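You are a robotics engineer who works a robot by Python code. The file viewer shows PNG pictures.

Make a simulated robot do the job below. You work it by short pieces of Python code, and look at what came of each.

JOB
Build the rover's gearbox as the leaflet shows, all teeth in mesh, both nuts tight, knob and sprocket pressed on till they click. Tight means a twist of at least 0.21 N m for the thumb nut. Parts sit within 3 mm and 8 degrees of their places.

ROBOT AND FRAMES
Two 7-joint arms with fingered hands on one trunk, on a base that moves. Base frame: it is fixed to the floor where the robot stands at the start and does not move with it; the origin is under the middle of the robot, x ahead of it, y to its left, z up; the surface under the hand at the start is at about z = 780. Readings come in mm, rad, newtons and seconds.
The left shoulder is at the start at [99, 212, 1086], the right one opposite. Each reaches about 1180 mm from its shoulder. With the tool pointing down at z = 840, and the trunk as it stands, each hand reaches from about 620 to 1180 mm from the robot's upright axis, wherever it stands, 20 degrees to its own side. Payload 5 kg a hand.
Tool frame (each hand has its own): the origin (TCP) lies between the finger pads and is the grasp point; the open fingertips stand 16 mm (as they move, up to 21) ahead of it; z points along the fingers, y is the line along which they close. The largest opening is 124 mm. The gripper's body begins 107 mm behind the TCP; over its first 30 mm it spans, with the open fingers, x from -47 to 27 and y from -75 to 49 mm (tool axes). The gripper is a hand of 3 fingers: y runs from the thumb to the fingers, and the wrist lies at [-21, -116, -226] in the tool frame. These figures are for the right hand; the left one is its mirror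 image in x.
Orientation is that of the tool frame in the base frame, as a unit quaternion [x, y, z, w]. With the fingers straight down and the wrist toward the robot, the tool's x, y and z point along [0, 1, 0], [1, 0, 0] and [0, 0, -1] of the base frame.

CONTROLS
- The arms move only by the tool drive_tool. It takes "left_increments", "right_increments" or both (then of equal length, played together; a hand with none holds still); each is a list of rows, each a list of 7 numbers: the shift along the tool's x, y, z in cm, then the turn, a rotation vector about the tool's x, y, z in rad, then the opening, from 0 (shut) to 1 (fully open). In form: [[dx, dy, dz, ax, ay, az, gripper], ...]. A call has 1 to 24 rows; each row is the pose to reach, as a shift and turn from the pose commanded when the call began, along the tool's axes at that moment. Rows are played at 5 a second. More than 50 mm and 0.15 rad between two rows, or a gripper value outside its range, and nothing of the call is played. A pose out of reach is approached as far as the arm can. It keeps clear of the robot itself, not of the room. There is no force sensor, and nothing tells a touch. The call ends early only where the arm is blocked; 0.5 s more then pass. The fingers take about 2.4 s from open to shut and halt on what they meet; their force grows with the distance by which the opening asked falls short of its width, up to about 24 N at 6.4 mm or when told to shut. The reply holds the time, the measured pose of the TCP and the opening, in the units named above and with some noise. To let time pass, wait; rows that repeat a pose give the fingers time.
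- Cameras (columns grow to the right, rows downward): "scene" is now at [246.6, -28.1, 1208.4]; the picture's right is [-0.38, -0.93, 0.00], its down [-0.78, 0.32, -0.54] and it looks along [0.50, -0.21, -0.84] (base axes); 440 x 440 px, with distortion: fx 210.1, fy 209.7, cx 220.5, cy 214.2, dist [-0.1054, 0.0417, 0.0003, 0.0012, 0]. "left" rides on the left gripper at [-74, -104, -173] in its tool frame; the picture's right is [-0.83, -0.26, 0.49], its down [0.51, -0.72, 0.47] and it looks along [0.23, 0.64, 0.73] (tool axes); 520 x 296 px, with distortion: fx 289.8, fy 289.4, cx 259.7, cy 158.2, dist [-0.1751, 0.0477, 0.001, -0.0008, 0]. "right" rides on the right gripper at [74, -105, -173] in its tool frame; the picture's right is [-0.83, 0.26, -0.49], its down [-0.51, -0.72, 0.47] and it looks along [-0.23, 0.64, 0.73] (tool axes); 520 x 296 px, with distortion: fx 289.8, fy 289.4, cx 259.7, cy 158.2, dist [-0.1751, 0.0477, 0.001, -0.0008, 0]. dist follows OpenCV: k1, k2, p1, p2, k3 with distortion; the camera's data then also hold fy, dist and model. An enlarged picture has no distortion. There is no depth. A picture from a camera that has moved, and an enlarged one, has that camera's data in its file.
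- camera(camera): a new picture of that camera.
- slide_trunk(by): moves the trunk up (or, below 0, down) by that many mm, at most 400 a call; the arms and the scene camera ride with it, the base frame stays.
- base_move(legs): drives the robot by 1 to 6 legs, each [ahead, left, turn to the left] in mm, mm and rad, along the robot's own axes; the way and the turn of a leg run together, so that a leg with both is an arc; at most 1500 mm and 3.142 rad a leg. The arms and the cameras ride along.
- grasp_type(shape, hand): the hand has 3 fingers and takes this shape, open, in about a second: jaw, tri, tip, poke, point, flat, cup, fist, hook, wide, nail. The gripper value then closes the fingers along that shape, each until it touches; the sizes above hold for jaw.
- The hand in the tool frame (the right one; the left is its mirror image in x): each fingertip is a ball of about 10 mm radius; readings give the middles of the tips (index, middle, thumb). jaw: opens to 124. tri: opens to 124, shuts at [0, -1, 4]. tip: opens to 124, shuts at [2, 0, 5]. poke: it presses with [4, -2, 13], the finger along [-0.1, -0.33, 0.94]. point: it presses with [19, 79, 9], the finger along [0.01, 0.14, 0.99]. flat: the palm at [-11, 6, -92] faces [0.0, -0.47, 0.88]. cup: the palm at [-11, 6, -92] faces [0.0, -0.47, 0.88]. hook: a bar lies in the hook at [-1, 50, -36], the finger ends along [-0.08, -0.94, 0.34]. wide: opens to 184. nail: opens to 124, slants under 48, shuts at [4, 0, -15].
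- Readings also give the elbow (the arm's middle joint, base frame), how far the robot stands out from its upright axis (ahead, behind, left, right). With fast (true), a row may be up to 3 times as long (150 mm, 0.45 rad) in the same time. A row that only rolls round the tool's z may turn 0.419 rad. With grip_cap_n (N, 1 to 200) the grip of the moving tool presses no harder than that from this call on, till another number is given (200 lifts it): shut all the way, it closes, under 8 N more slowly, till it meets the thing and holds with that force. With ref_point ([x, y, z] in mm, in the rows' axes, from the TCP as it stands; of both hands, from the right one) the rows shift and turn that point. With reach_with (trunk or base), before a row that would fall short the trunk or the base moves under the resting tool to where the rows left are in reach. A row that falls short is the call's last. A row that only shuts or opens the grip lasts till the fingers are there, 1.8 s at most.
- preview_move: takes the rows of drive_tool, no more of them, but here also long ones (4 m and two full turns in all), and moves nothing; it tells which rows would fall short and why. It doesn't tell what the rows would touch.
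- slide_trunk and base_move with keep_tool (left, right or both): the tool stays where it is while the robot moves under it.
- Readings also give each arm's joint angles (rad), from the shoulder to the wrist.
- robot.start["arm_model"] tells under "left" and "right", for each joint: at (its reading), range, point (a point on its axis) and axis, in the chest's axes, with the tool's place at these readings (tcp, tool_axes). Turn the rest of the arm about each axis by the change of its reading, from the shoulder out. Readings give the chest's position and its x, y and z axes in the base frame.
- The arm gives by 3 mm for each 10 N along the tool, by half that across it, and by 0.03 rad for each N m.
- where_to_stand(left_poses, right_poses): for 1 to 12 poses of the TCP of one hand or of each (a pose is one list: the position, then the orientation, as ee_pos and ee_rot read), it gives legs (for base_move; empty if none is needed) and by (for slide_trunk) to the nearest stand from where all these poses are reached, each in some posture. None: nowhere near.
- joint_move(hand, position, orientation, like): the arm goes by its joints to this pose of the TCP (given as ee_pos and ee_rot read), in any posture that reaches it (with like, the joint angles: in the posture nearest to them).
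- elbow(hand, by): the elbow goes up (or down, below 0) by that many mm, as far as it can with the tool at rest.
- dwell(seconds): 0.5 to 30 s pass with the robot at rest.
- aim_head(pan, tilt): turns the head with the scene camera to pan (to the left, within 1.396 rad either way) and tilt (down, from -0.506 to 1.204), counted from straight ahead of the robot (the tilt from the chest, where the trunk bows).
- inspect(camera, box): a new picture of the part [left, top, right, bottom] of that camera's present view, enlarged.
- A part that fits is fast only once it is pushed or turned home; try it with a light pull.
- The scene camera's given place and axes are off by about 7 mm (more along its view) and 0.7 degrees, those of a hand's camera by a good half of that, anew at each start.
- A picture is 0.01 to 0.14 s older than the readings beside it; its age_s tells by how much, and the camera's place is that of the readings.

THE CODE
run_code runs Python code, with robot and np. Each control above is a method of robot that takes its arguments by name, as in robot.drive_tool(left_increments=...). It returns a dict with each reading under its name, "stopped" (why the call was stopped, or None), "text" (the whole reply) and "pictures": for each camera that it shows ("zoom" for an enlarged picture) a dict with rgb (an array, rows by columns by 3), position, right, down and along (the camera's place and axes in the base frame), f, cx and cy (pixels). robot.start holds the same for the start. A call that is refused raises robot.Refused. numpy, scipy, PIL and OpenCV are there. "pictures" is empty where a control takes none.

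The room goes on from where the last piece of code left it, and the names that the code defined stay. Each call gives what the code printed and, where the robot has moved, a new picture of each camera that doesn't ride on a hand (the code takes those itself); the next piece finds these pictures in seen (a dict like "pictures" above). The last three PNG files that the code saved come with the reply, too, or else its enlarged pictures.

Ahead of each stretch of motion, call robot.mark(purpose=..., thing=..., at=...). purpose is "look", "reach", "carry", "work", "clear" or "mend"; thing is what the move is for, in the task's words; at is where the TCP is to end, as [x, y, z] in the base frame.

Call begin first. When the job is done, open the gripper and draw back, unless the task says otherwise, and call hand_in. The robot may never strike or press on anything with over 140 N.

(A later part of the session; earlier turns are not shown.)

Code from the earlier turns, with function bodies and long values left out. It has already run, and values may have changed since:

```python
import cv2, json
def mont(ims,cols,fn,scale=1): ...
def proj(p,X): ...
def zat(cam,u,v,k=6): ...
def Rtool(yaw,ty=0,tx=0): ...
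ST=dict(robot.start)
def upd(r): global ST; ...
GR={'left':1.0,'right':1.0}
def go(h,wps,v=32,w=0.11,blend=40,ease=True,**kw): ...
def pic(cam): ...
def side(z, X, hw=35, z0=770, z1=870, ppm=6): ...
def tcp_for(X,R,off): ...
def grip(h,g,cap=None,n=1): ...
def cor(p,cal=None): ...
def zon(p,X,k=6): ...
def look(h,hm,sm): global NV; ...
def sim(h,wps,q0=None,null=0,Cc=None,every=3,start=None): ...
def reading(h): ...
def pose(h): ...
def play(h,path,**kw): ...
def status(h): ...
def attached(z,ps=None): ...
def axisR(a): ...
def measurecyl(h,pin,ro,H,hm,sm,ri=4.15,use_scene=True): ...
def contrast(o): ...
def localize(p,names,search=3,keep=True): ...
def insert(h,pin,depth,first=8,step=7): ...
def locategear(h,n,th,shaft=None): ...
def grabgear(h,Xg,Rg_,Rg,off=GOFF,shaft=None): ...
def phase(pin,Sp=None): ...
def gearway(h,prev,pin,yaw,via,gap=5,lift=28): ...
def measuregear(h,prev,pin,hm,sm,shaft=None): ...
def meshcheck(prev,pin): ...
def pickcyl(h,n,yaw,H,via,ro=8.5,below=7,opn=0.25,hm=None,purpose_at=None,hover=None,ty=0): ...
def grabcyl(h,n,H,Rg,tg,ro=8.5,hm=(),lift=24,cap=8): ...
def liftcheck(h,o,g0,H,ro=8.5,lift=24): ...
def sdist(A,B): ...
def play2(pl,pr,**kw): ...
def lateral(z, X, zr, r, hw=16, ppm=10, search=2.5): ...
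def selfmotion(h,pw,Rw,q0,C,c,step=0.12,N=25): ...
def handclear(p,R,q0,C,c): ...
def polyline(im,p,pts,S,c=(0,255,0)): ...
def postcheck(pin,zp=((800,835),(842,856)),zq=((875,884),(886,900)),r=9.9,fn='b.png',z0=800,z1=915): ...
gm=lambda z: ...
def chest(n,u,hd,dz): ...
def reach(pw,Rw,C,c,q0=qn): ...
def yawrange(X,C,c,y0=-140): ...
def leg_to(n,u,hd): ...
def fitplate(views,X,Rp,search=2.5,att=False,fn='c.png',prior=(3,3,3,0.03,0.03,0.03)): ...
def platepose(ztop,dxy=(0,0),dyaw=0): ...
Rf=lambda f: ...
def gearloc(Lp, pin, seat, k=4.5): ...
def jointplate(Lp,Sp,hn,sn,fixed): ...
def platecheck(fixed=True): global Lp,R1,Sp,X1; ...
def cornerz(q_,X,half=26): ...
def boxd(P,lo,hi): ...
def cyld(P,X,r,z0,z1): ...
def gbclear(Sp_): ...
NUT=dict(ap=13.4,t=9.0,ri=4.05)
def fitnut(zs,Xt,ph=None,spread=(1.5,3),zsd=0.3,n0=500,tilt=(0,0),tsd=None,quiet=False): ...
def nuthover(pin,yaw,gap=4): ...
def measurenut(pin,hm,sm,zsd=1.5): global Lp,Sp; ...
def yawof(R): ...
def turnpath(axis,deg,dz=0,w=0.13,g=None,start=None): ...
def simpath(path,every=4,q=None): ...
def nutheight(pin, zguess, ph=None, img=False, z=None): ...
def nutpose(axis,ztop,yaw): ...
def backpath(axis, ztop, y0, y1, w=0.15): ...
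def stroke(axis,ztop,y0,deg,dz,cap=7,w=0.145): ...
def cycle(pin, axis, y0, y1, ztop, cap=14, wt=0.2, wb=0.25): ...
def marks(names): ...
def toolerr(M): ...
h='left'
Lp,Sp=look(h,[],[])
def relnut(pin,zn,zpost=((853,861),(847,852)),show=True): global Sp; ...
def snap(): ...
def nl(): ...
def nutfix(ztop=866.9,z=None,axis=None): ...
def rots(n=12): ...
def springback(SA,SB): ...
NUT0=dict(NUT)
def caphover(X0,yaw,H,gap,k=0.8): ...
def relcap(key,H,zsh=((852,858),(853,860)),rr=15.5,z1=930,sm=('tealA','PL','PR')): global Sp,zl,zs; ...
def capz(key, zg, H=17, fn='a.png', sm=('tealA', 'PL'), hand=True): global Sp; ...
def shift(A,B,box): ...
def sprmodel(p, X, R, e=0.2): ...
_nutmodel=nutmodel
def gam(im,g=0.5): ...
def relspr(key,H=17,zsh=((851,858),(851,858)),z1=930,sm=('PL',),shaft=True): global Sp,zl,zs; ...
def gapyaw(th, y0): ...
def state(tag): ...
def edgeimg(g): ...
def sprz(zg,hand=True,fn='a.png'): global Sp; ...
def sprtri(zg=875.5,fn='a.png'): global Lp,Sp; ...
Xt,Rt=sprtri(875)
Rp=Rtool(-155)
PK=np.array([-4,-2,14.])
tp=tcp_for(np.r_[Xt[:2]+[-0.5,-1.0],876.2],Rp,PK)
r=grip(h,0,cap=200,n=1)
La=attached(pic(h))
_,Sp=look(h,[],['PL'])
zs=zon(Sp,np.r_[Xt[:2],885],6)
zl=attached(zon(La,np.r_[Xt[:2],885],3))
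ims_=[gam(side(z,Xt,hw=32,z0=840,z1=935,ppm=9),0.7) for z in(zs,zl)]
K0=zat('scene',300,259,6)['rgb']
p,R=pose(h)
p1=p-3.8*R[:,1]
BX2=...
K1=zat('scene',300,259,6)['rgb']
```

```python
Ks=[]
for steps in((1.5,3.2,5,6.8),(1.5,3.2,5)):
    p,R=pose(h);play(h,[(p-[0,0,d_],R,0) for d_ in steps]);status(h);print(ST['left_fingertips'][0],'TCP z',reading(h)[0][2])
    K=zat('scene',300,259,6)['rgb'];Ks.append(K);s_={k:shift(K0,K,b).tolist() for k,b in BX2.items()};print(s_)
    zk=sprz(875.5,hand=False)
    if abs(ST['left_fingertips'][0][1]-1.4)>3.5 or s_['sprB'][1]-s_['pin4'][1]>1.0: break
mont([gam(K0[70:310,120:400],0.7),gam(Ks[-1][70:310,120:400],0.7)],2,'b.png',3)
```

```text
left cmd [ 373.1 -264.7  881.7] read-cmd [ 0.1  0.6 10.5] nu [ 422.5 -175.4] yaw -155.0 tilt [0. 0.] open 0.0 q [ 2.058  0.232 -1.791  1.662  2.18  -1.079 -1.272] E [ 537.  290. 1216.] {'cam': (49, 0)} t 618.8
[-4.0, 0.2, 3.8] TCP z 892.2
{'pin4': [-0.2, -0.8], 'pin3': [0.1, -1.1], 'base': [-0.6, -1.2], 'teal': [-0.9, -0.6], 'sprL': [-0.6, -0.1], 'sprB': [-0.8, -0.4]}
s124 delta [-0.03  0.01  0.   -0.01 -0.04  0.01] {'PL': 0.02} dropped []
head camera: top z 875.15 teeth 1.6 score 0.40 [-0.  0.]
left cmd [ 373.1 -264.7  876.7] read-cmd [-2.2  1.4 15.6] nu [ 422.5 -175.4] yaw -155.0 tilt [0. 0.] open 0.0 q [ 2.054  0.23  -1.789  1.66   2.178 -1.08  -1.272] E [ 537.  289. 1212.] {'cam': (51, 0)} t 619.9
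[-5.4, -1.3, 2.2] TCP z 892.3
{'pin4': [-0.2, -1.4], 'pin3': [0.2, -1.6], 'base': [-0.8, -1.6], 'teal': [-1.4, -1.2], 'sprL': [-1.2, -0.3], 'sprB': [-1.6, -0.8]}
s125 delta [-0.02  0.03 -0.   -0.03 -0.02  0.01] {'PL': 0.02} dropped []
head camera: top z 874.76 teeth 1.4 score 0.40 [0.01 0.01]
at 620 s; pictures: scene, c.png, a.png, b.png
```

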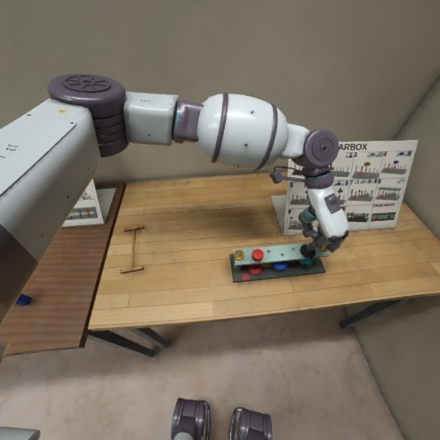

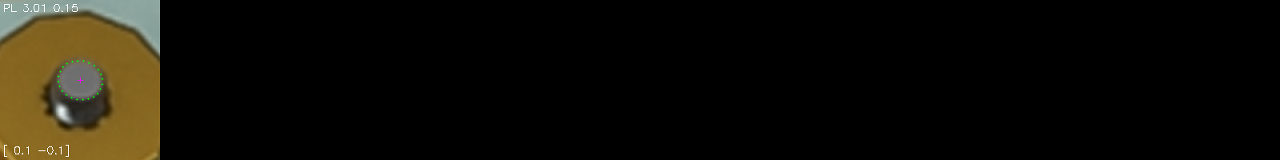

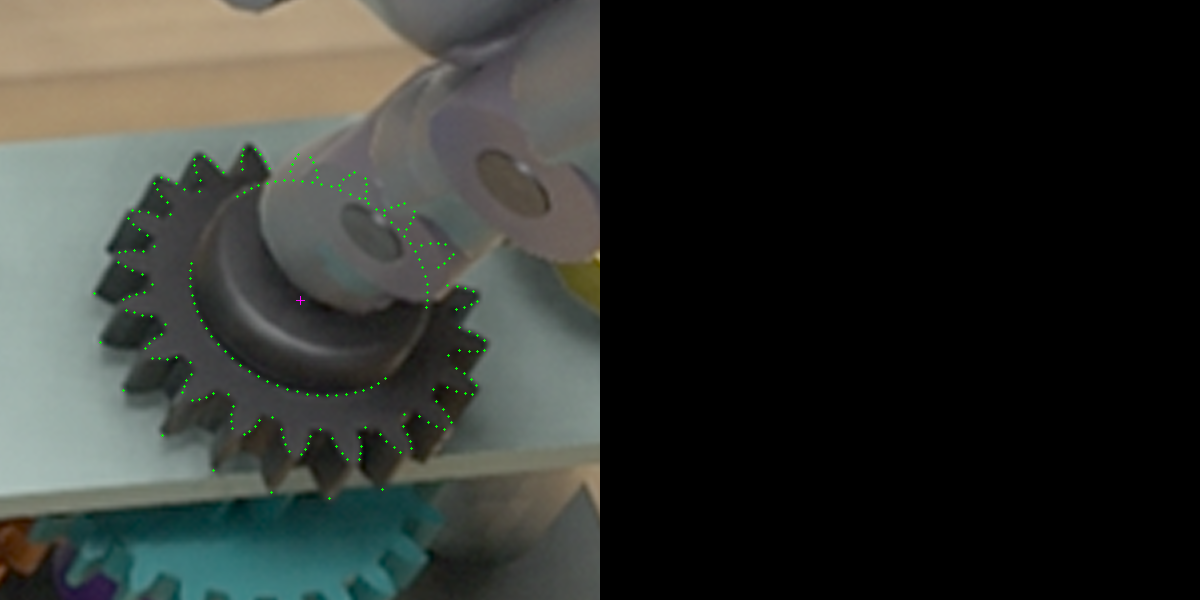

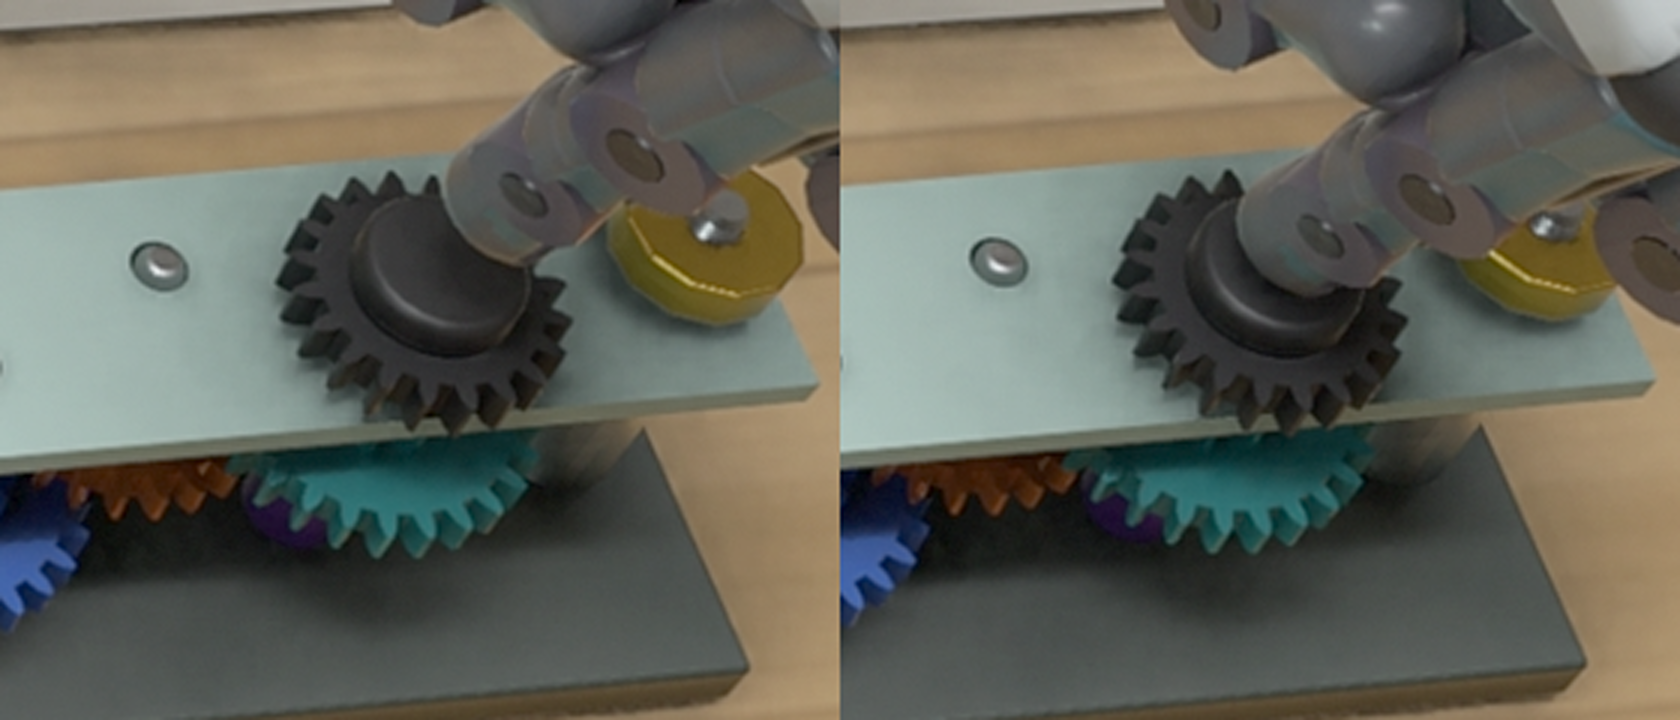

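```python
p,R=pose(h)
robot.mark(purpose='clear',thing='sprocket',at=[float(p[0]),float(p[1]),908.0])
go(h,[(np.r_[p[:2],908.],R)],v=7)
K2=zat('scene',300,259,6)['rgb'];print({k:shift(K0,K2,b).tolist() for k,b in BX2.items()})
zk=sprz(875.5,hand=False,fn='b.png')
Xt2,Rt2=sprtri(875.5)
```

```text
left cmd [ 373.1 -264.7  908. ] read-cmd [0.6 1.4 0.5] nu [ 422.5 -175.4] yaw -155.0 tilt [0. 0.] open 0.0 q [ 2.075  0.239 -1.775  1.674  2.183 -1.093 -1.258] E [ 541.  291. 1223.] {'cam': (42, 0)} t 621.7
{'pin4': [-0.4, 0.3], 'pin3': [-0.3, 0.3], 'base': [-0.7, 0.2], 'teal': [-0.7, -0.3], 'sprL': [-0.6, 0.2], 'sprB': [-0.6, 0.2]}
s126 delta [ 0.    0.05 -0.01 -0.06  0.    0.  ] {'PL': 0.03} dropped []
head camera: top z 876.17 teeth 1.6 score 0.45 [ 0.01 -0.  ]
l127 delta [0.41 0.24 1.   0.55 0.63 1.01] {'P2': 0.16, 'P3': 0.2, 'P4': 3.09} dropped []
s127 delta [ 0.01  0.07 -0.01 -0.08  0.01  0.  ] {'PL': 0.04} dropped []
nut top [ 370.92 -259.96  876.17] tilt [ 0.5 -0.4] flat at 19.2 score 0.47
off axis [ 0.08 -0.23  6.67] teeth 1.187429930424308
at 622 s; pictures: scene, b.png, c.png, a.png
```

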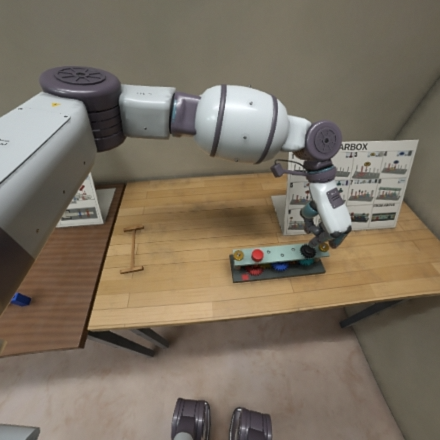

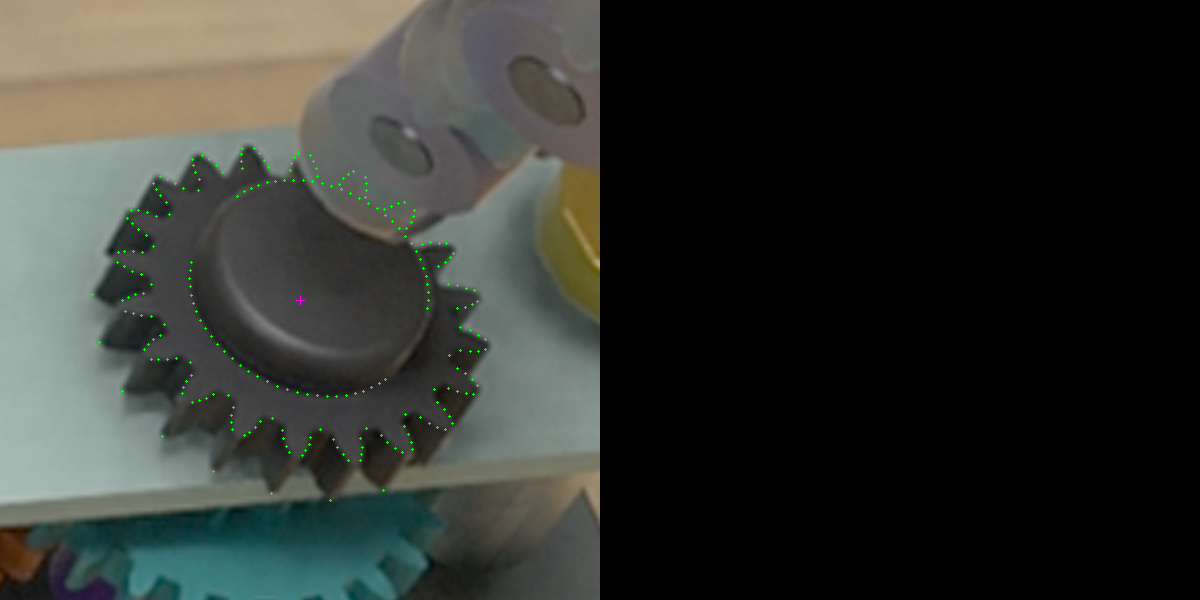

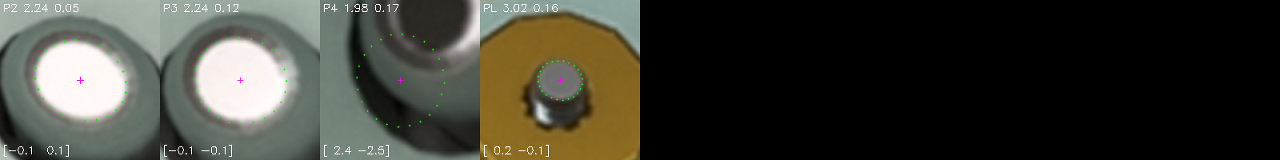

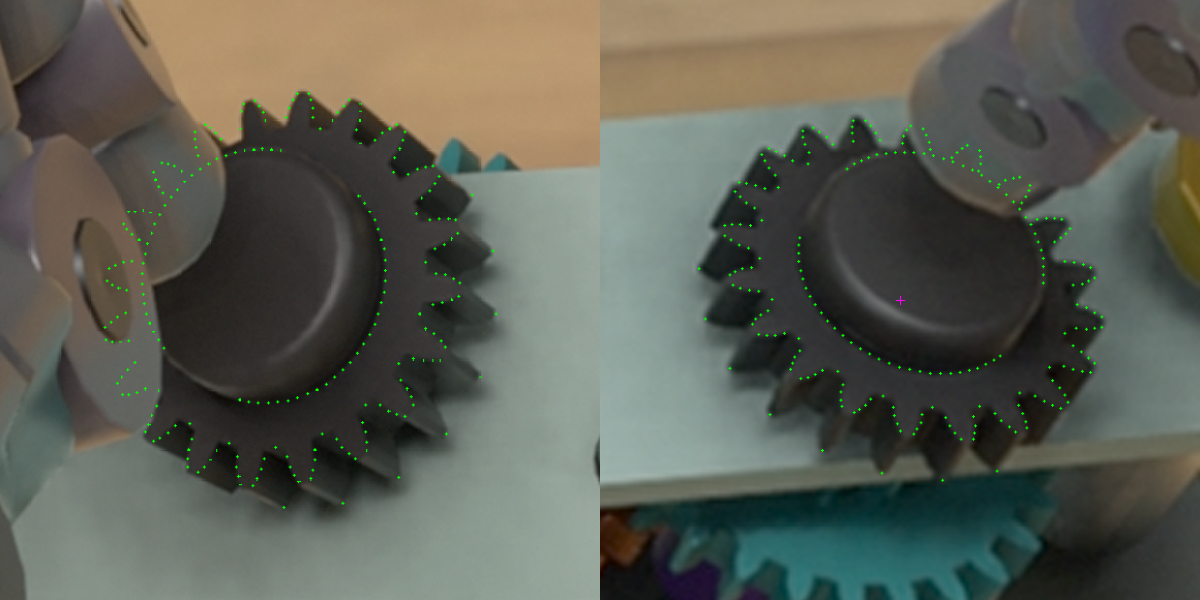

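```python
def avg(fn,n=6): 
    Z=[fn() for i in range(n)];z=dict(Z[0]);z['rgb']=np.mean([q['rgb'].astype(float) for q in Z],0);return z
Xh=Xt2-[0,0,6]
zl=avg(lambda:zon(Lp,Xh,6));zs=avg(lambda:zon(Sp,Xh,6))
out=[]
for z in(zs,zl):
    P=cor(z);az=np.arctan2(*(P['position']-Xt2)[[1,0]]);A=az+np.linspace(-1.35,1.35,700);Zz=np.linspace(3,-12,420)
    a,b=np.meshgrid(A,Zz);Q=np.stack([Xt2[0]+12.85*np.cos(a),Xt2[1]+12.85*np.sin(a),Xt2[2]+b],-1)
    uv=proj(P,Q.reshape(-1,3)).reshape(*a.shape,2).astype(np.float32);im=cv2.remap(z['rgb'].astype(np.float32),uv[...,0],uv[...,1],cv2.INTER_CUBIC)
    g=im.mean(2);print(z['cam'],[(round(zz,1),round(float(g[i,250:450].mean()),1)) for i,zz in enumerate(Zz) if i%14==0 and zz<-1])
    im=np.clip(np.clip(im/90,0,1)**0.7*255,0,255).astype(np.uint8)
    for zz in range(2,-12,-1): y=int((3-zz)*28);cv2.line(im,(0,y),(10,y),(0,255,0),1);cv2.putText(im,str(zz),(12,y+4),cv2.FONT_HERSHEY_SIMPLEX,0.4,(0,255,0),1)
    out.append(im)
mont(out,2,'a.png')
mont([np.clip(np.clip(zl['rgb']/110,0,1)**0.7*255,0,255).astype(np.uint8)],1,'b.png',2.6)
```

```text
scene [(np.float64(-1.0), 25.2), (np.float64(-1.5), 19.7), (np.float64(-2.0), 15.7), (np.float64(-2.5), 13.5), (np.float64(-3.0), 12.4), (np.float64(-3.5), 11.7), (np.float64(-4.0), 11.0), (np.float64(-4.5), 9.9), (np.float64(-5.0), 8.8), (np.float64(-5.5), 8.6), (np.float64(-6.0), 10.3), (np.float64(-6.5), 11.0), (np.float64(-7.0), 8.3), (np.float64(-7.5), 6.2), (np.float64(-8.0), 10.4), (np.float64(-8.5), 18.8), (np.float64(-9.0), 24.3), (np.float64(-9.5), 25.4), (np.float64(-10.0), 24.8), (np.float64(-10.5), 24.5), (np.float64(-11.0), 24.8), (np.float64(-11.5), 25.2)]
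left [(np.float64(-1.0), 23.4), (np.float64(-1.5), 21.6), (np.float64(-2.0), 20.4), (np.float64(-2.5), 19.5), (np.float64(-3.0), 18.7), (np.float64(-3.5), 18.0), (np.float64(-4.0), 17.0), (np.float64(-4.5), 15.6), (np.float64(-5.0), 13.9), (np.float64(-5.5), 12.1), (np.float64(-6.0), 12.5), (np.float64(-6.5), 10.5), (np.float64(-7.0), 7.6), (np.float64(-7.5), 6.0), (np.float64(-8.0), 12.1), (np.float64(-8.5), 19.5), (np.float64(-9.0), 20.1), (np.float64(-9.5), 20.7), (np.float64(-10.0), 21.3), (np.float64(-10.5), 21.8), (np.float64(-11.0), 22.2), (np.float64(-11.5), 22.6)]
at 622 s; pictures: a.png, b.png
```

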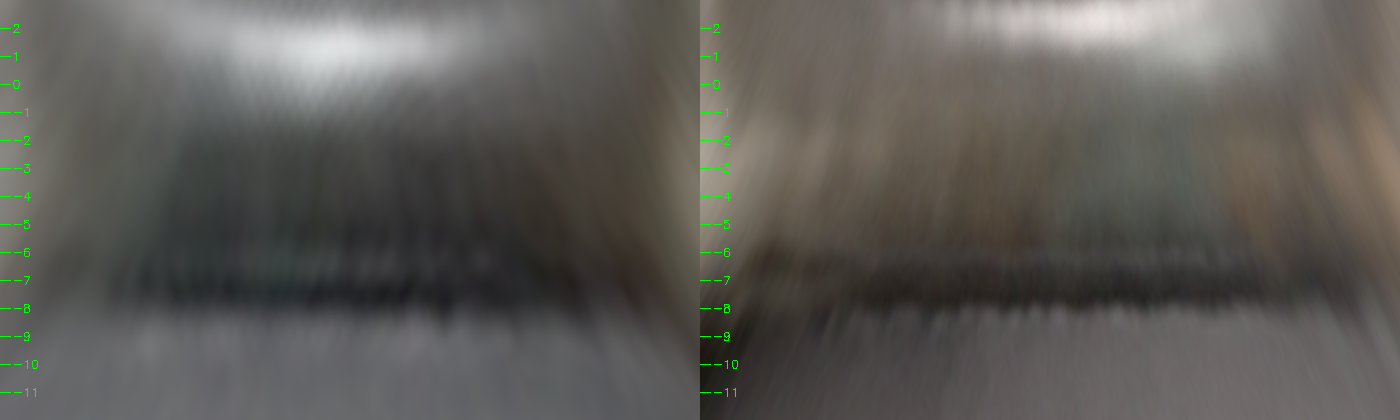

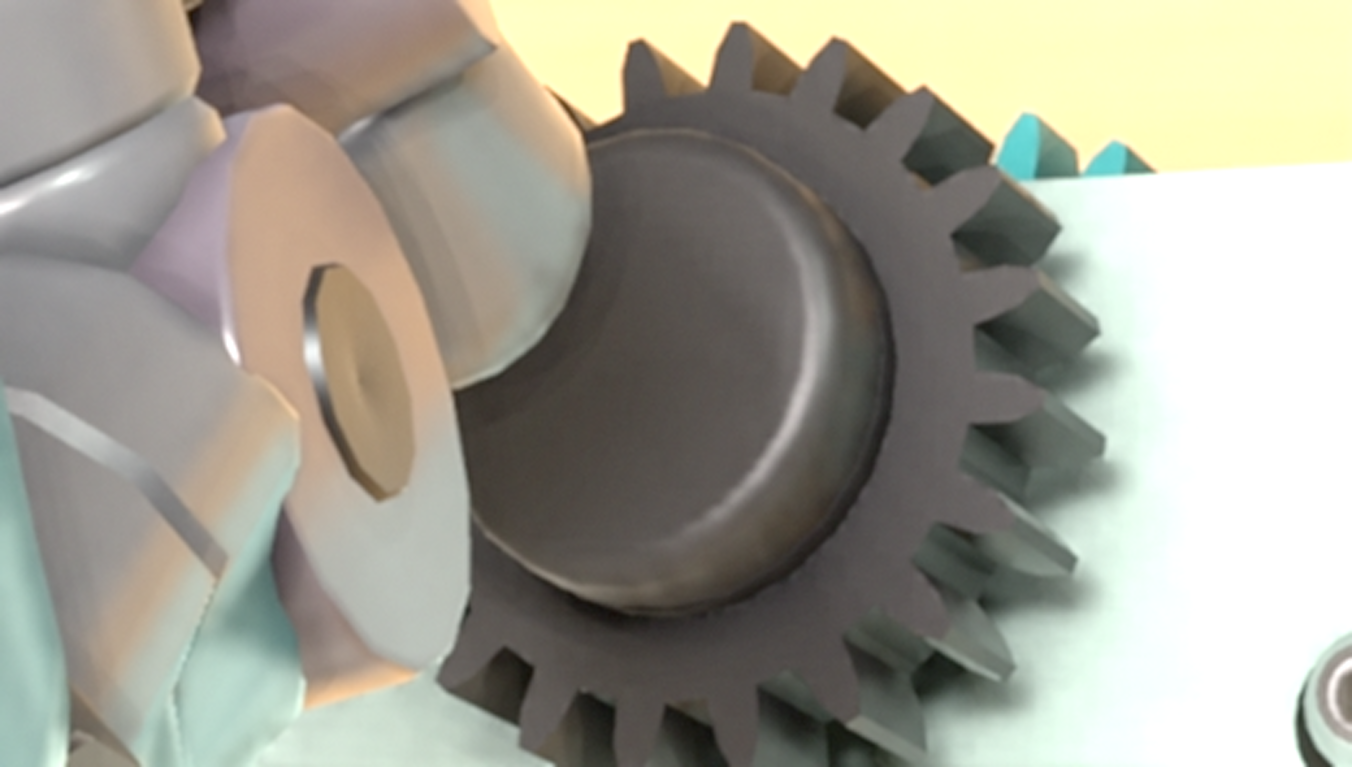

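```python
yw=gapyaw(1.4,-155);Rg=Rtool(yw)
tg=tcp_for(np.r_[Xt2[:2]+[-0.5,-1.0],876.1],Rg,[-4.1,-1.0,-21.0]);print(yw,tg)
robot.mark(purpose='reach',thing='sprocket',at=tg.tolist())
r=upd(robot.grasp_type(shape='nail',hand='left'));GR[h]=1.0
p,R=pose(h)
play(h,[(p+(np.r_[tg[:2],p[2]-4]-p),Rg,0.375)]);grip(h,0.375,n=1)
if ST['left_opening']<52:
    go(h,[(tg+[0,0,22],Rg,0.375)],v=9)
    g0=attached(zat(h,275,218,3.5));XA,RA,ims=fitnut([g0],Xt2+[-0.5,-1,0],ph=1.4,spread=(2,0.3),zsd=0.1,tsd=0.5)
    t2=tcp_for(np.r_[XA[:2]+[-0.1,0.2],876.1],Rg,[-4.2,-1.0,-21.0])
    go(h,[(t2+[0,0,13],Rg),(t2,)],v=7,blend=8)
    g0=attached(zat(h,268,208,3.5));X2,R2,ims=fitnut([g0],XA,ph=1.4,spread=(1.5,0.3),zsd=0.1,tsd=0.5)
    p,R=pose(h);print('in tool',R.T@(X2-p),ST['left_fingertips']);mont(ims,1,'a.png')
    M0=zat('scene',300,259,6)['rgb'];mont([gam(M0,0.7)],1,'b.png',2)
```

```text
-154.8 [ 370.31975697 -265.17500789  855.1       ]
left open 52.8 [[-2.2, 33.2, -9.1], [13.1, -4.3, -57.9], [-2.5, -31.9, -15.5]] [371.3, -263.6, 903.6] t 624.2
at 624 s; pictures: scene
```

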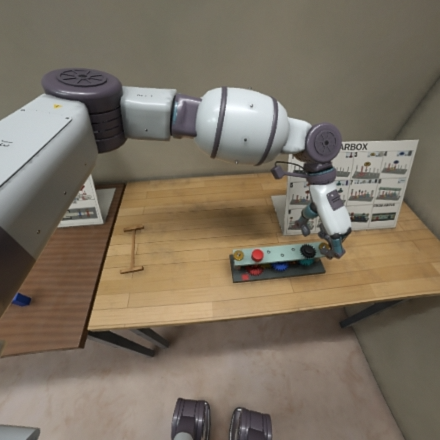

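```python
go(h,[(tg+[0,0,24],Rg,0.375)],v=8);print(ST['left_fingertips'])
if 43<ST['left_opening']<50 and ST['left_fingertips'][0][2]<-12.5:
    g0=attached(zat(h,275,218,3.5));XA,RA,ims=fitnut([g0],Xt2+[-0.5,-1,0],ph=1.4,spread=(2,0.3),zsd=0.1,tsd=0.5)
    t2=tcp_for(np.r_[XA[:2]+[-0.1,0.2],876.1],Rg,[-4.2,-1.0,-21.0])
    go(h,[(t2+[0,0,14],Rg),(t2,)],v=7,blend=8)
    g0=attached(zat(h,268,208,3.5));X2,R2,ims=fitnut([g0],XA,ph=1.4,spread=(1.5,0.3),zsd=0.1,tsd=0.5)
    p,R=pose(h);print('in tool',R.T@(X2-p),ST['left_fingertips']);mont(ims,1,'a.png')
    M0=zat('scene',300,259,6)['rgb'];mont([gam(M0,0.7)],1,'b.png',2)
```

```text
left cmd [ 370.3 -265.2  879.1] read-cmd [ 0.6  0.6 -1. ] nu [ 419.9 -176.5] yaw -154.8 tilt [0. 0.] open 46.5 q [ 2.042  0.229 -1.798  1.66   2.159 -1.068 -1.272] E [ 540.  287. 1206.] {'cam': (43, 0)} t 625.8
[[-4.8, 32.6, -14.4], [12.7, -3.5, -57.6], [-3.1, -34.5, -16.8]]
nut top [ 370.14 -260.65  876.17] tilt [-0.1 -0.1] flat at 1.6 score 0.589
left cmd [ 370.  -264.8  855.1] read-cmd [0.2 1.9 0.3] nu [ 419.4 -176.2] yaw -154.8 tilt [0. 0.] open 46.5 q [ 2.018  0.222 -1.82   1.649  2.143 -1.047 -1.288] E [ 539.  283. 1194.] {'cam': (44, 0)} t 627.7
nut top [ 370.83 -260.74  876.16] tilt [-0.1 -0.1] flat at 1.6 score 0.611
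in tool [ -3.74555961  -1.71087263 -21.06181541] [[-4.8, 32.6, -14.4], [12.7, -3.5, -57.6], [-3.1, -34.5, -16.8]]
at 628 s; pictures: scene, a.png, b.png
```

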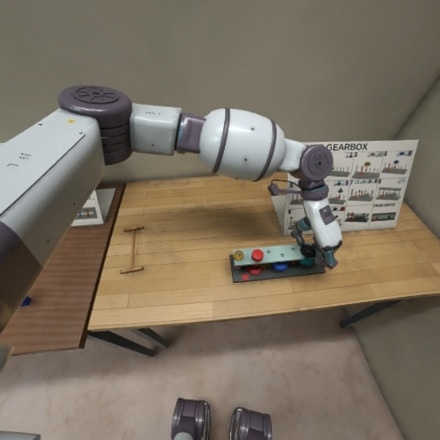

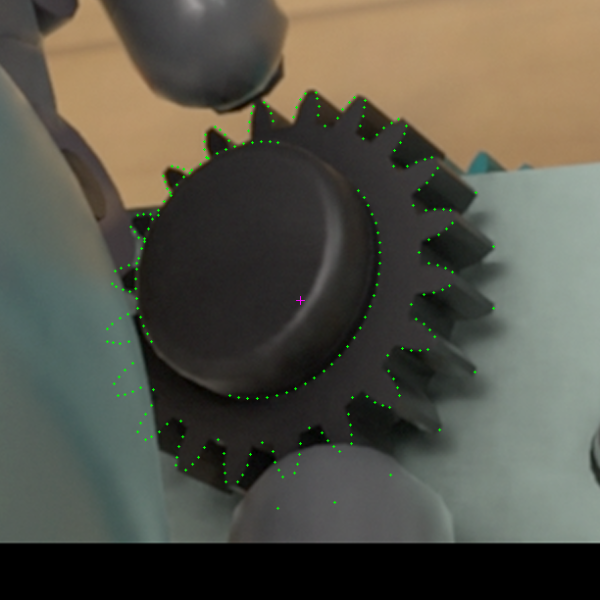

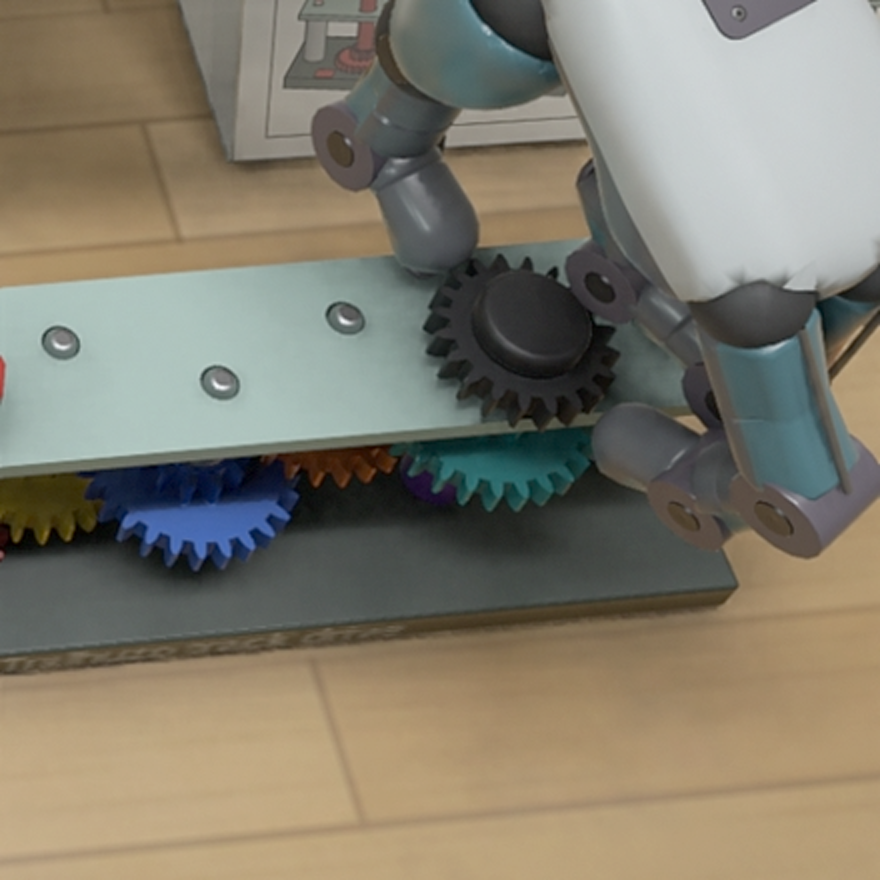

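```python
robot.mark(purpose='work',thing='sprocket',at=[370.0,-264.8,859.0])
grip(h,0,cap=5,n=2)
M1=zat('scene',300,259,6)['rgb'];print({k:shift(M0,M1,b).tolist() for k,b in BX2.items()})
p,R=pose(h);play(h,[(p+[0,0,d_],R,0) for d_ in (1.2,2.6,4.0)]);status(h)
M2=zat('scene',300,259,6)['rgb'];print({k:shift(M0,M2,b).tolist() for k,b in BX2.items()})
zk=sprz(879,hand=False)
mont([gam(M0[90:330,120:400],0.7),gam(M2[90:330,120:400],0.7)],2,'b.png',3)
```

```text
left open 37.7 [[-3.5, 27.8, -14.8], [12.7, -5.4, -65.5], [-2.8, -30.1, -16.6]] [371.3, -262.0, 856.0] t 629.0
{'pin4': [0.3, 0.2], 'pin3': [0.2, 0.2], 'base': [0.2, 0.2], 'teal': [0.7, 0.7], 'sprL': [0.6, 1.2], 'sprB': [-0.1, 0.6]}
left cmd [ 370.  -264.8  859.1] read-cmd [ 1.5  2.1 -0.8] nu [ 419.4 -176.2] yaw -154.8 tilt [0. 0.] open 37.5 q [ 2.021  0.223 -1.815  1.651  2.145 -1.051 -1.286] E [ 539.  284. 1196.] {'cam': (44, 0)} t 629.9
{'pin4': [0.2, 0.2], 'pin3': [0.2, 0.2], 'base': [0.2, 0.2], 'teal': [1.8, -1.2], 'sprL': [1.6, -1.3], 'sprB': [0.8, -0.4]}
s128 delta [ 0.02  0.06 -0.01 -0.07  0.02  0.  ] {'PL': 0.03} dropped []
head camera: top z 877.98 teeth 1.8 score 0.47 [-0.03 -0.02]
at 630 s; pictures: scene, c.png, a.png, b.png
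```

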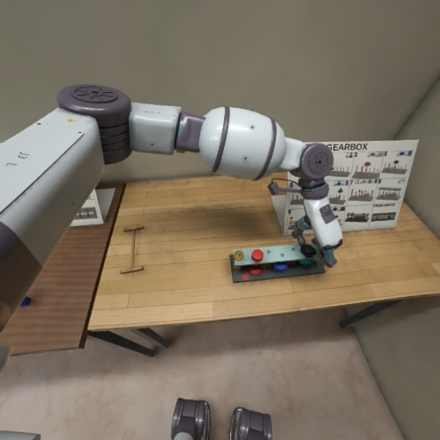

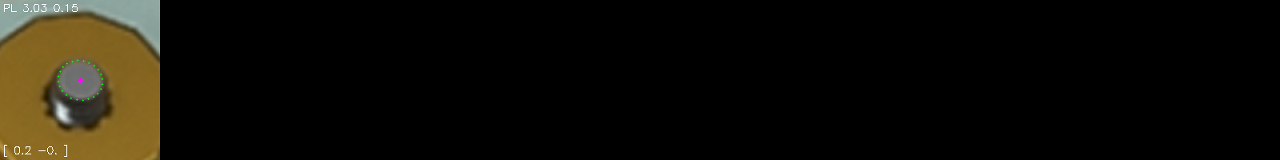

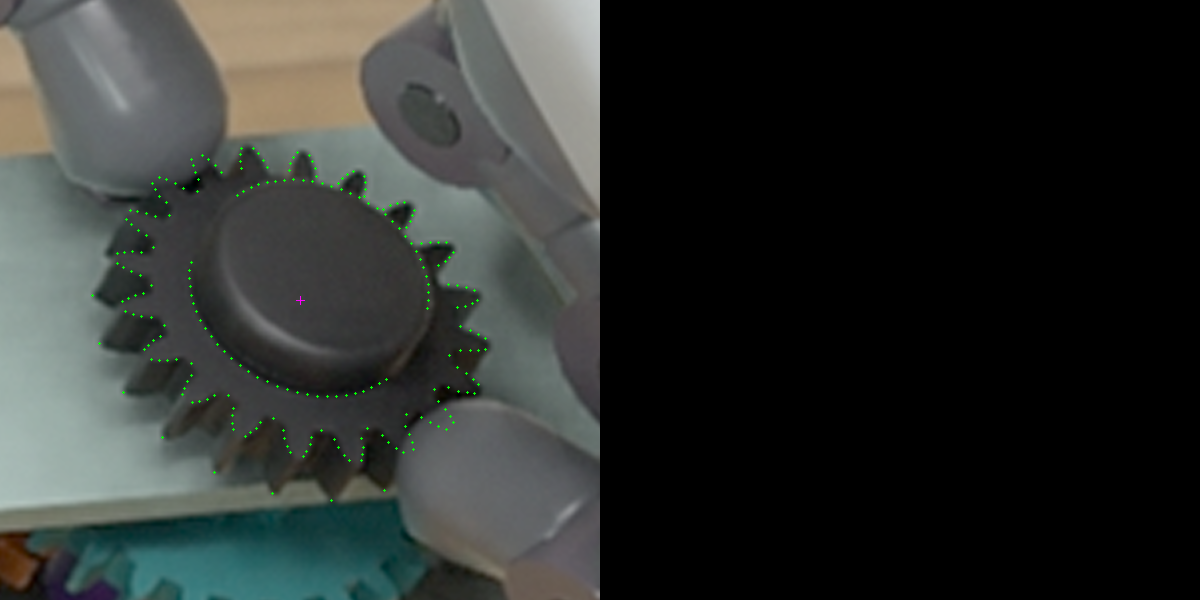

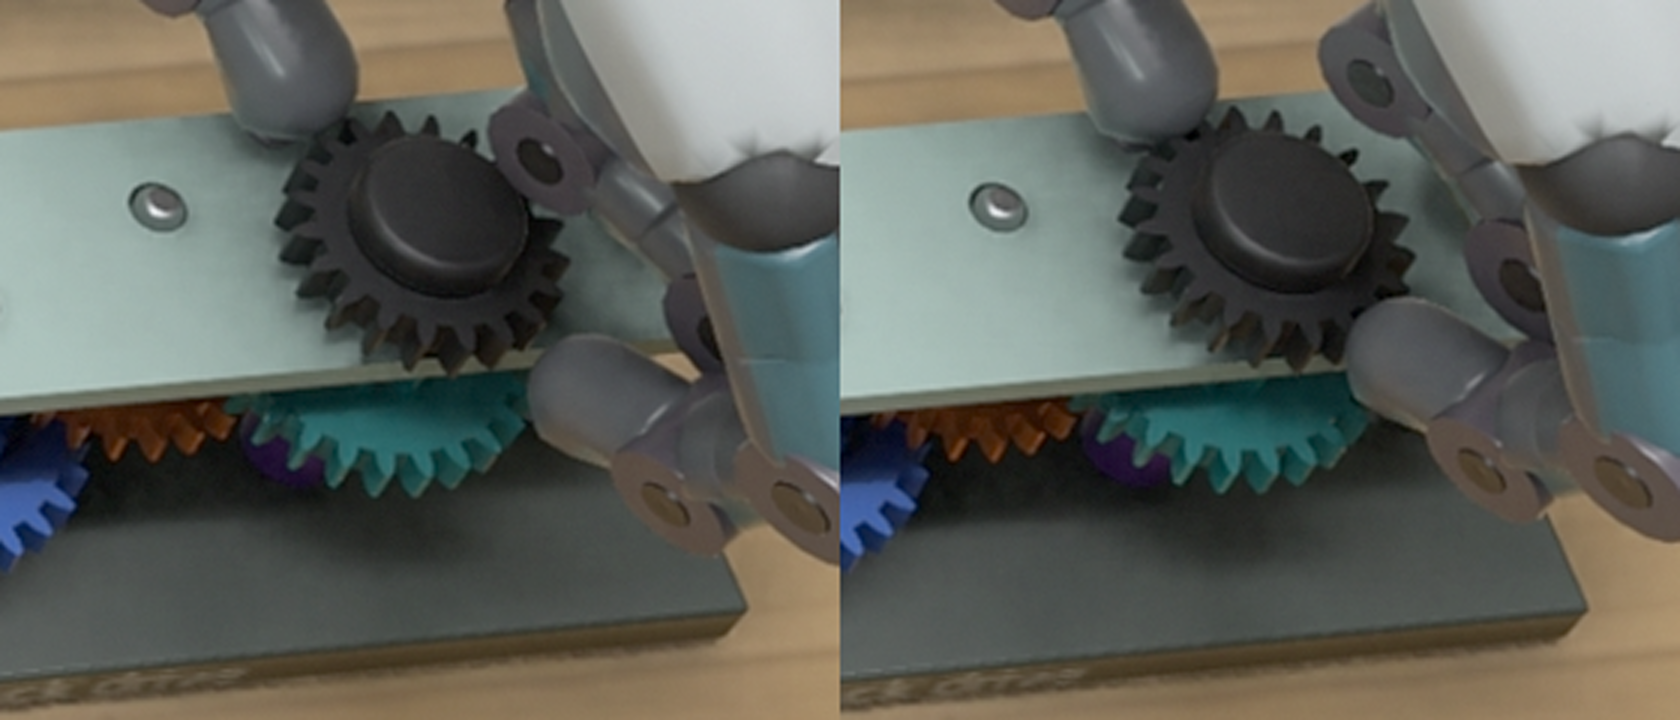

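```python
p,R=pose(h)
play(h,[(p-[0,0,d_],R,0) for d_ in (1.5,3.2,4.6,5.2)])
p,R=pose(h)
robot.mark(purpose='clear',thing='sprocket',at=(p+[0,0,60]).tolist())
play(h,[(p,R,0.385),(p,R,0.385)],grip_cap_n=200);status(h)
M3=zat('scene',300,259,6)['rgb'];print({k:shift(M0,M3,b).tolist() for k,b in BX2.items()})
zk=sprz(876,hand=False)
mont([gam(M0[90:330,120:400],0.7),gam(M3[90:330,120:400],0.7)],2,'b.png',3)
```

```text
left cmd [ 370.  -264.8  853.9] read-cmd [1.5 1.1 0.9] nu [ 419.4 -176.2] yaw -154.8 tilt [0. 0.] open 48.5 q [ 2.014  0.223 -1.817  1.648  2.14  -1.049 -1.288] E [ 539.  284. 1192.] {'cam': (44, 0)} t 632.7
{'pin4': [0.2, 0.2], 'pin3': [0.2, 0.2], 'base': [0.2, -0.1], 'teal': [0.7, 0.7], 'sprL': [0.4, 0.9], 'sprB': [0.6, 0.4]}
s129 delta [ 0.01  0.06 -0.01 -0.06  0.01  0.  ] {'PL': 0.03} dropped []
head camera: top z 875.91 teeth 2.1 score 0.44 [-0.01  0.01]
at 633 s; pictures: scene, c.png, a.png, b.png
```

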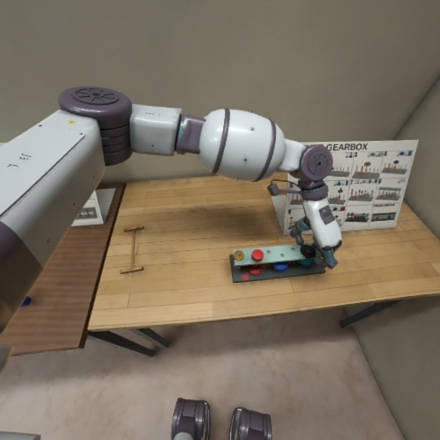

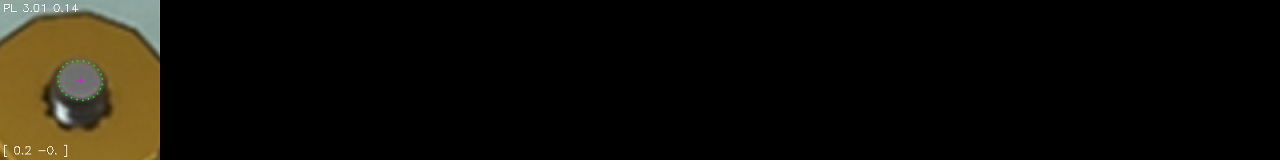

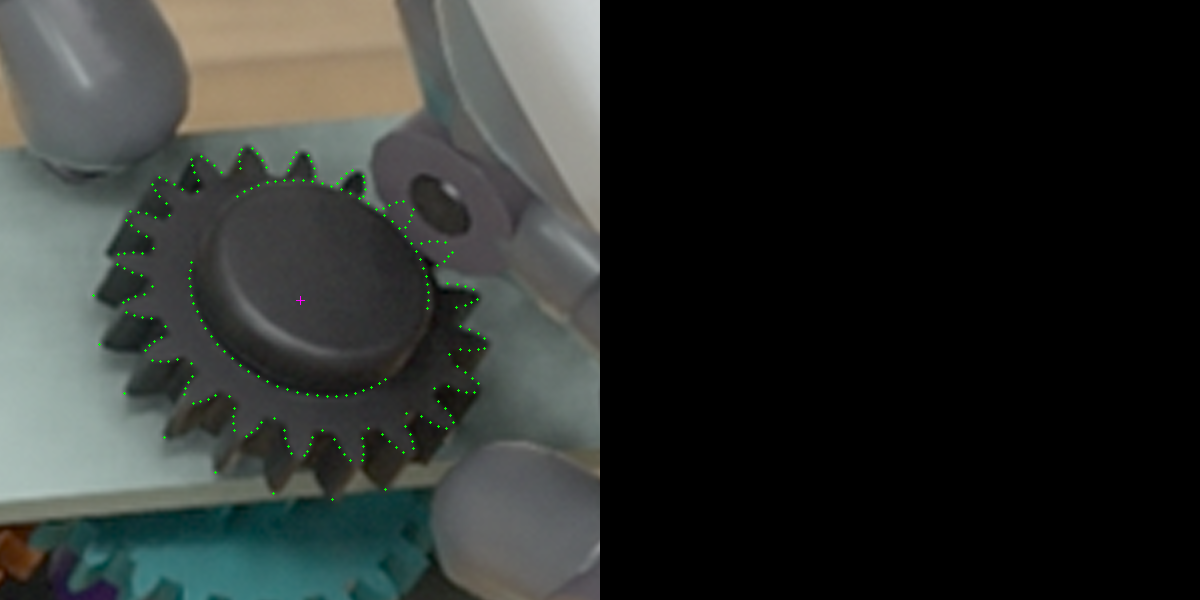

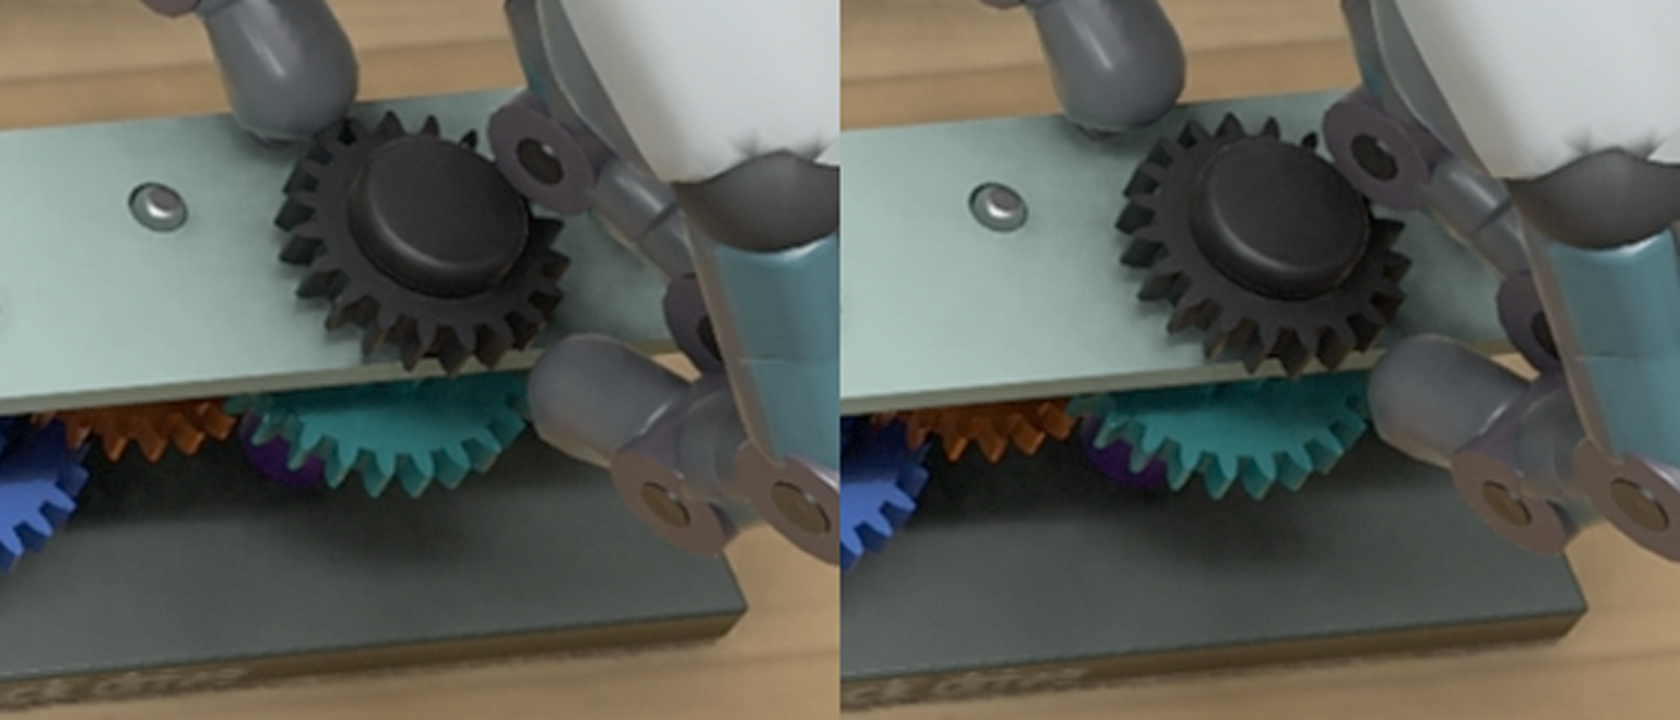

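```python
nutmodel=_nutmodel;NUT.update(NUT0);NUT['bore']=False;print(NUT)
p,R=pose(h);AXR=np.array([366.7,-312.0])
p_,R_=nutpose(AXR,867.0,-145.5);p_[2]=851.4
wps=[(p+[0,0,36],R,0.385),(np.r_[p_[:2],p[2]+38],R_,0.29),(p_+[0,0,22],R_,0.29)]
q=sim(h,wps,every=3)
robot.mark(purpose='reach',thing='thumb nut',at=p_.tolist())
go(h,wps,v=14,w=0.08,blend=16)
f_,X_,im=nutfix(z=attached(zat(h,275,216,4.5)),axis=AXR);mont([im],1,'a.png',1.5)
```

```text
{'ap': 13.57, 't': 9.4, 'ri': 4.15, 'bore': False, 'N': 12}
0 [ 419. -176.  865.] err 0 marg 0.62 [ 2.03  0.22 -1.81  1.65  2.15 -1.06 -1.28] E [ 540.  283. 1199.] {'cam': (44, 0)}
3 [ 428. -227.  883.] err 0 marg 0.56 [ 2.05  0.16 -1.8   1.59  2.15 -0.98 -1.13] E [ 537.  252. 1211.] {'cam': (49, 0)}
4 [ 428. -227.  873.] err 0 marg 0.56 [ 2.04  0.16 -1.81  1.58  2.14 -0.97 -1.14] E [ 536.  252. 1206.] {'cam': (49, 0)}
min {'leaf': 99, 'leaf2': 290, 'wall': 252, 'side': 413, 'low': 224, 'cam': 44} margin 0.56 err 0.0
left cmd [ 367.5 -315.8  873.4] read-cmd [ 1.4  1.1 -0.7] nu [ 428.3 -226.5] yaw -145.5 tilt [0. 0.] open 35.4 q [ 2.03   0.161 -1.81   1.576  2.142 -0.97  -1.143] E [ 536.  255. 1204.] {'cam': (48, 0)} t 634.9
yaw -145.5 flat 24.0 flat-hand 2.3 score 0.90 axis off [-1.79  0.04] in tool [-4.5  0.9  6.5] open 35.4 [-4.4, 27.8, -14.2] [-2.8, -28.9, -15.5]
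at 635 s; pictures: scene, a.png
```

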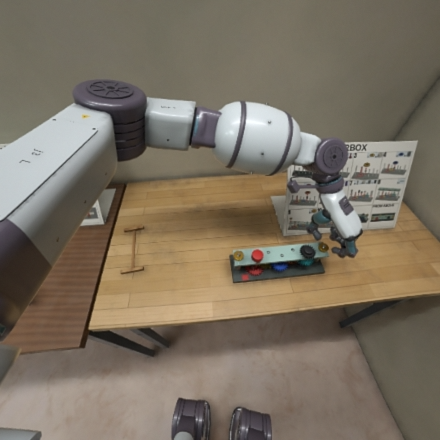

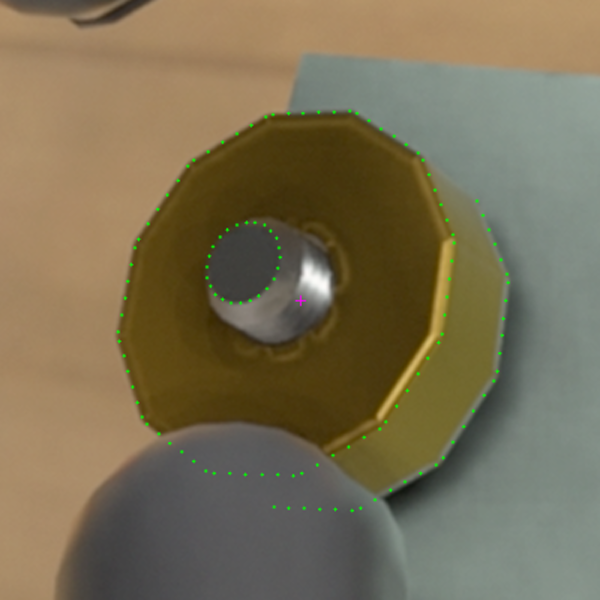

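```python
AXR=X_[:2]+[0.2,0.0]
p_,R_=nutpose(AXR,867.0,-140);p_[2]=851.6
go(h,[(p_+[0,0,12],R_,0.29),(p_,R_,0.29)],v=7,w=0.04,blend=8)
f0,X0_,im0=nutfix(axis=AXR);ims=[im0];r0=rots(1)
p,R=pose(h);off=R.T@(X0_-p)
if abs(off[0]+3.8)<1.2 and abs(off[1]+0.5)<1.5:
    robot.mark(purpose='work',thing='thumb nut',at=p.tolist())
    AXR=X0_[:2]
    play(h,[(p,R,0),(p,R,0)]+turnpath(AXR,-17,dz=0,w=0.06,g=0),grip_cap_n=200)
    f1,X1_,im1=nutfix(axis=AXR);ims.append(im1);r1=rots(1)
mont(ims,2,'a.png',1.5);mont([pic(h)['rgb']],1,'b.png',2.0)
```

```text
left cmd [ 366.2 -315.7  851.6] read-cmd [1.4 1.7 0.9] nu [ 427.1 -226.7] yaw -140.0 tilt [0. 0.] open 35.4 q [ 2.039  0.171 -1.85   1.604  2.115 -0.88  -1.058] E [ 536.  261. 1201.] {'cam': (55, 0)} t 636.4
yaw -140.0 flat 26.4 flat-hand -0.8 score 1.05 axis off [ 0.33 -0.26] in tool [ -3.4  -0.9 -15.3] open 35.4 [-4.4, 27.8, -14.2] [-2.8, -28.9, -15.5]
mean [ 1.37  1.66  0.9  -0.14  0.22  0.03] sd [0. 0. 0. 0. 0. 0.]
yaw -157.0 flat 20.9 flat-hand 10.7 score 0.80 axis off [0.44 0.61] in tool [ -3.9  -1.4 -15.3] open 18.7 [-5.3, 18.5, -13.6] [-4.7, -22.4, -16.8]
mean [ 0.31  1.64  0.4  -0.28  0.38  0.76] sd [0. 0. 0. 0. 0. 0.]
at 639 s; pictures: scene, a.png, b.png
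```

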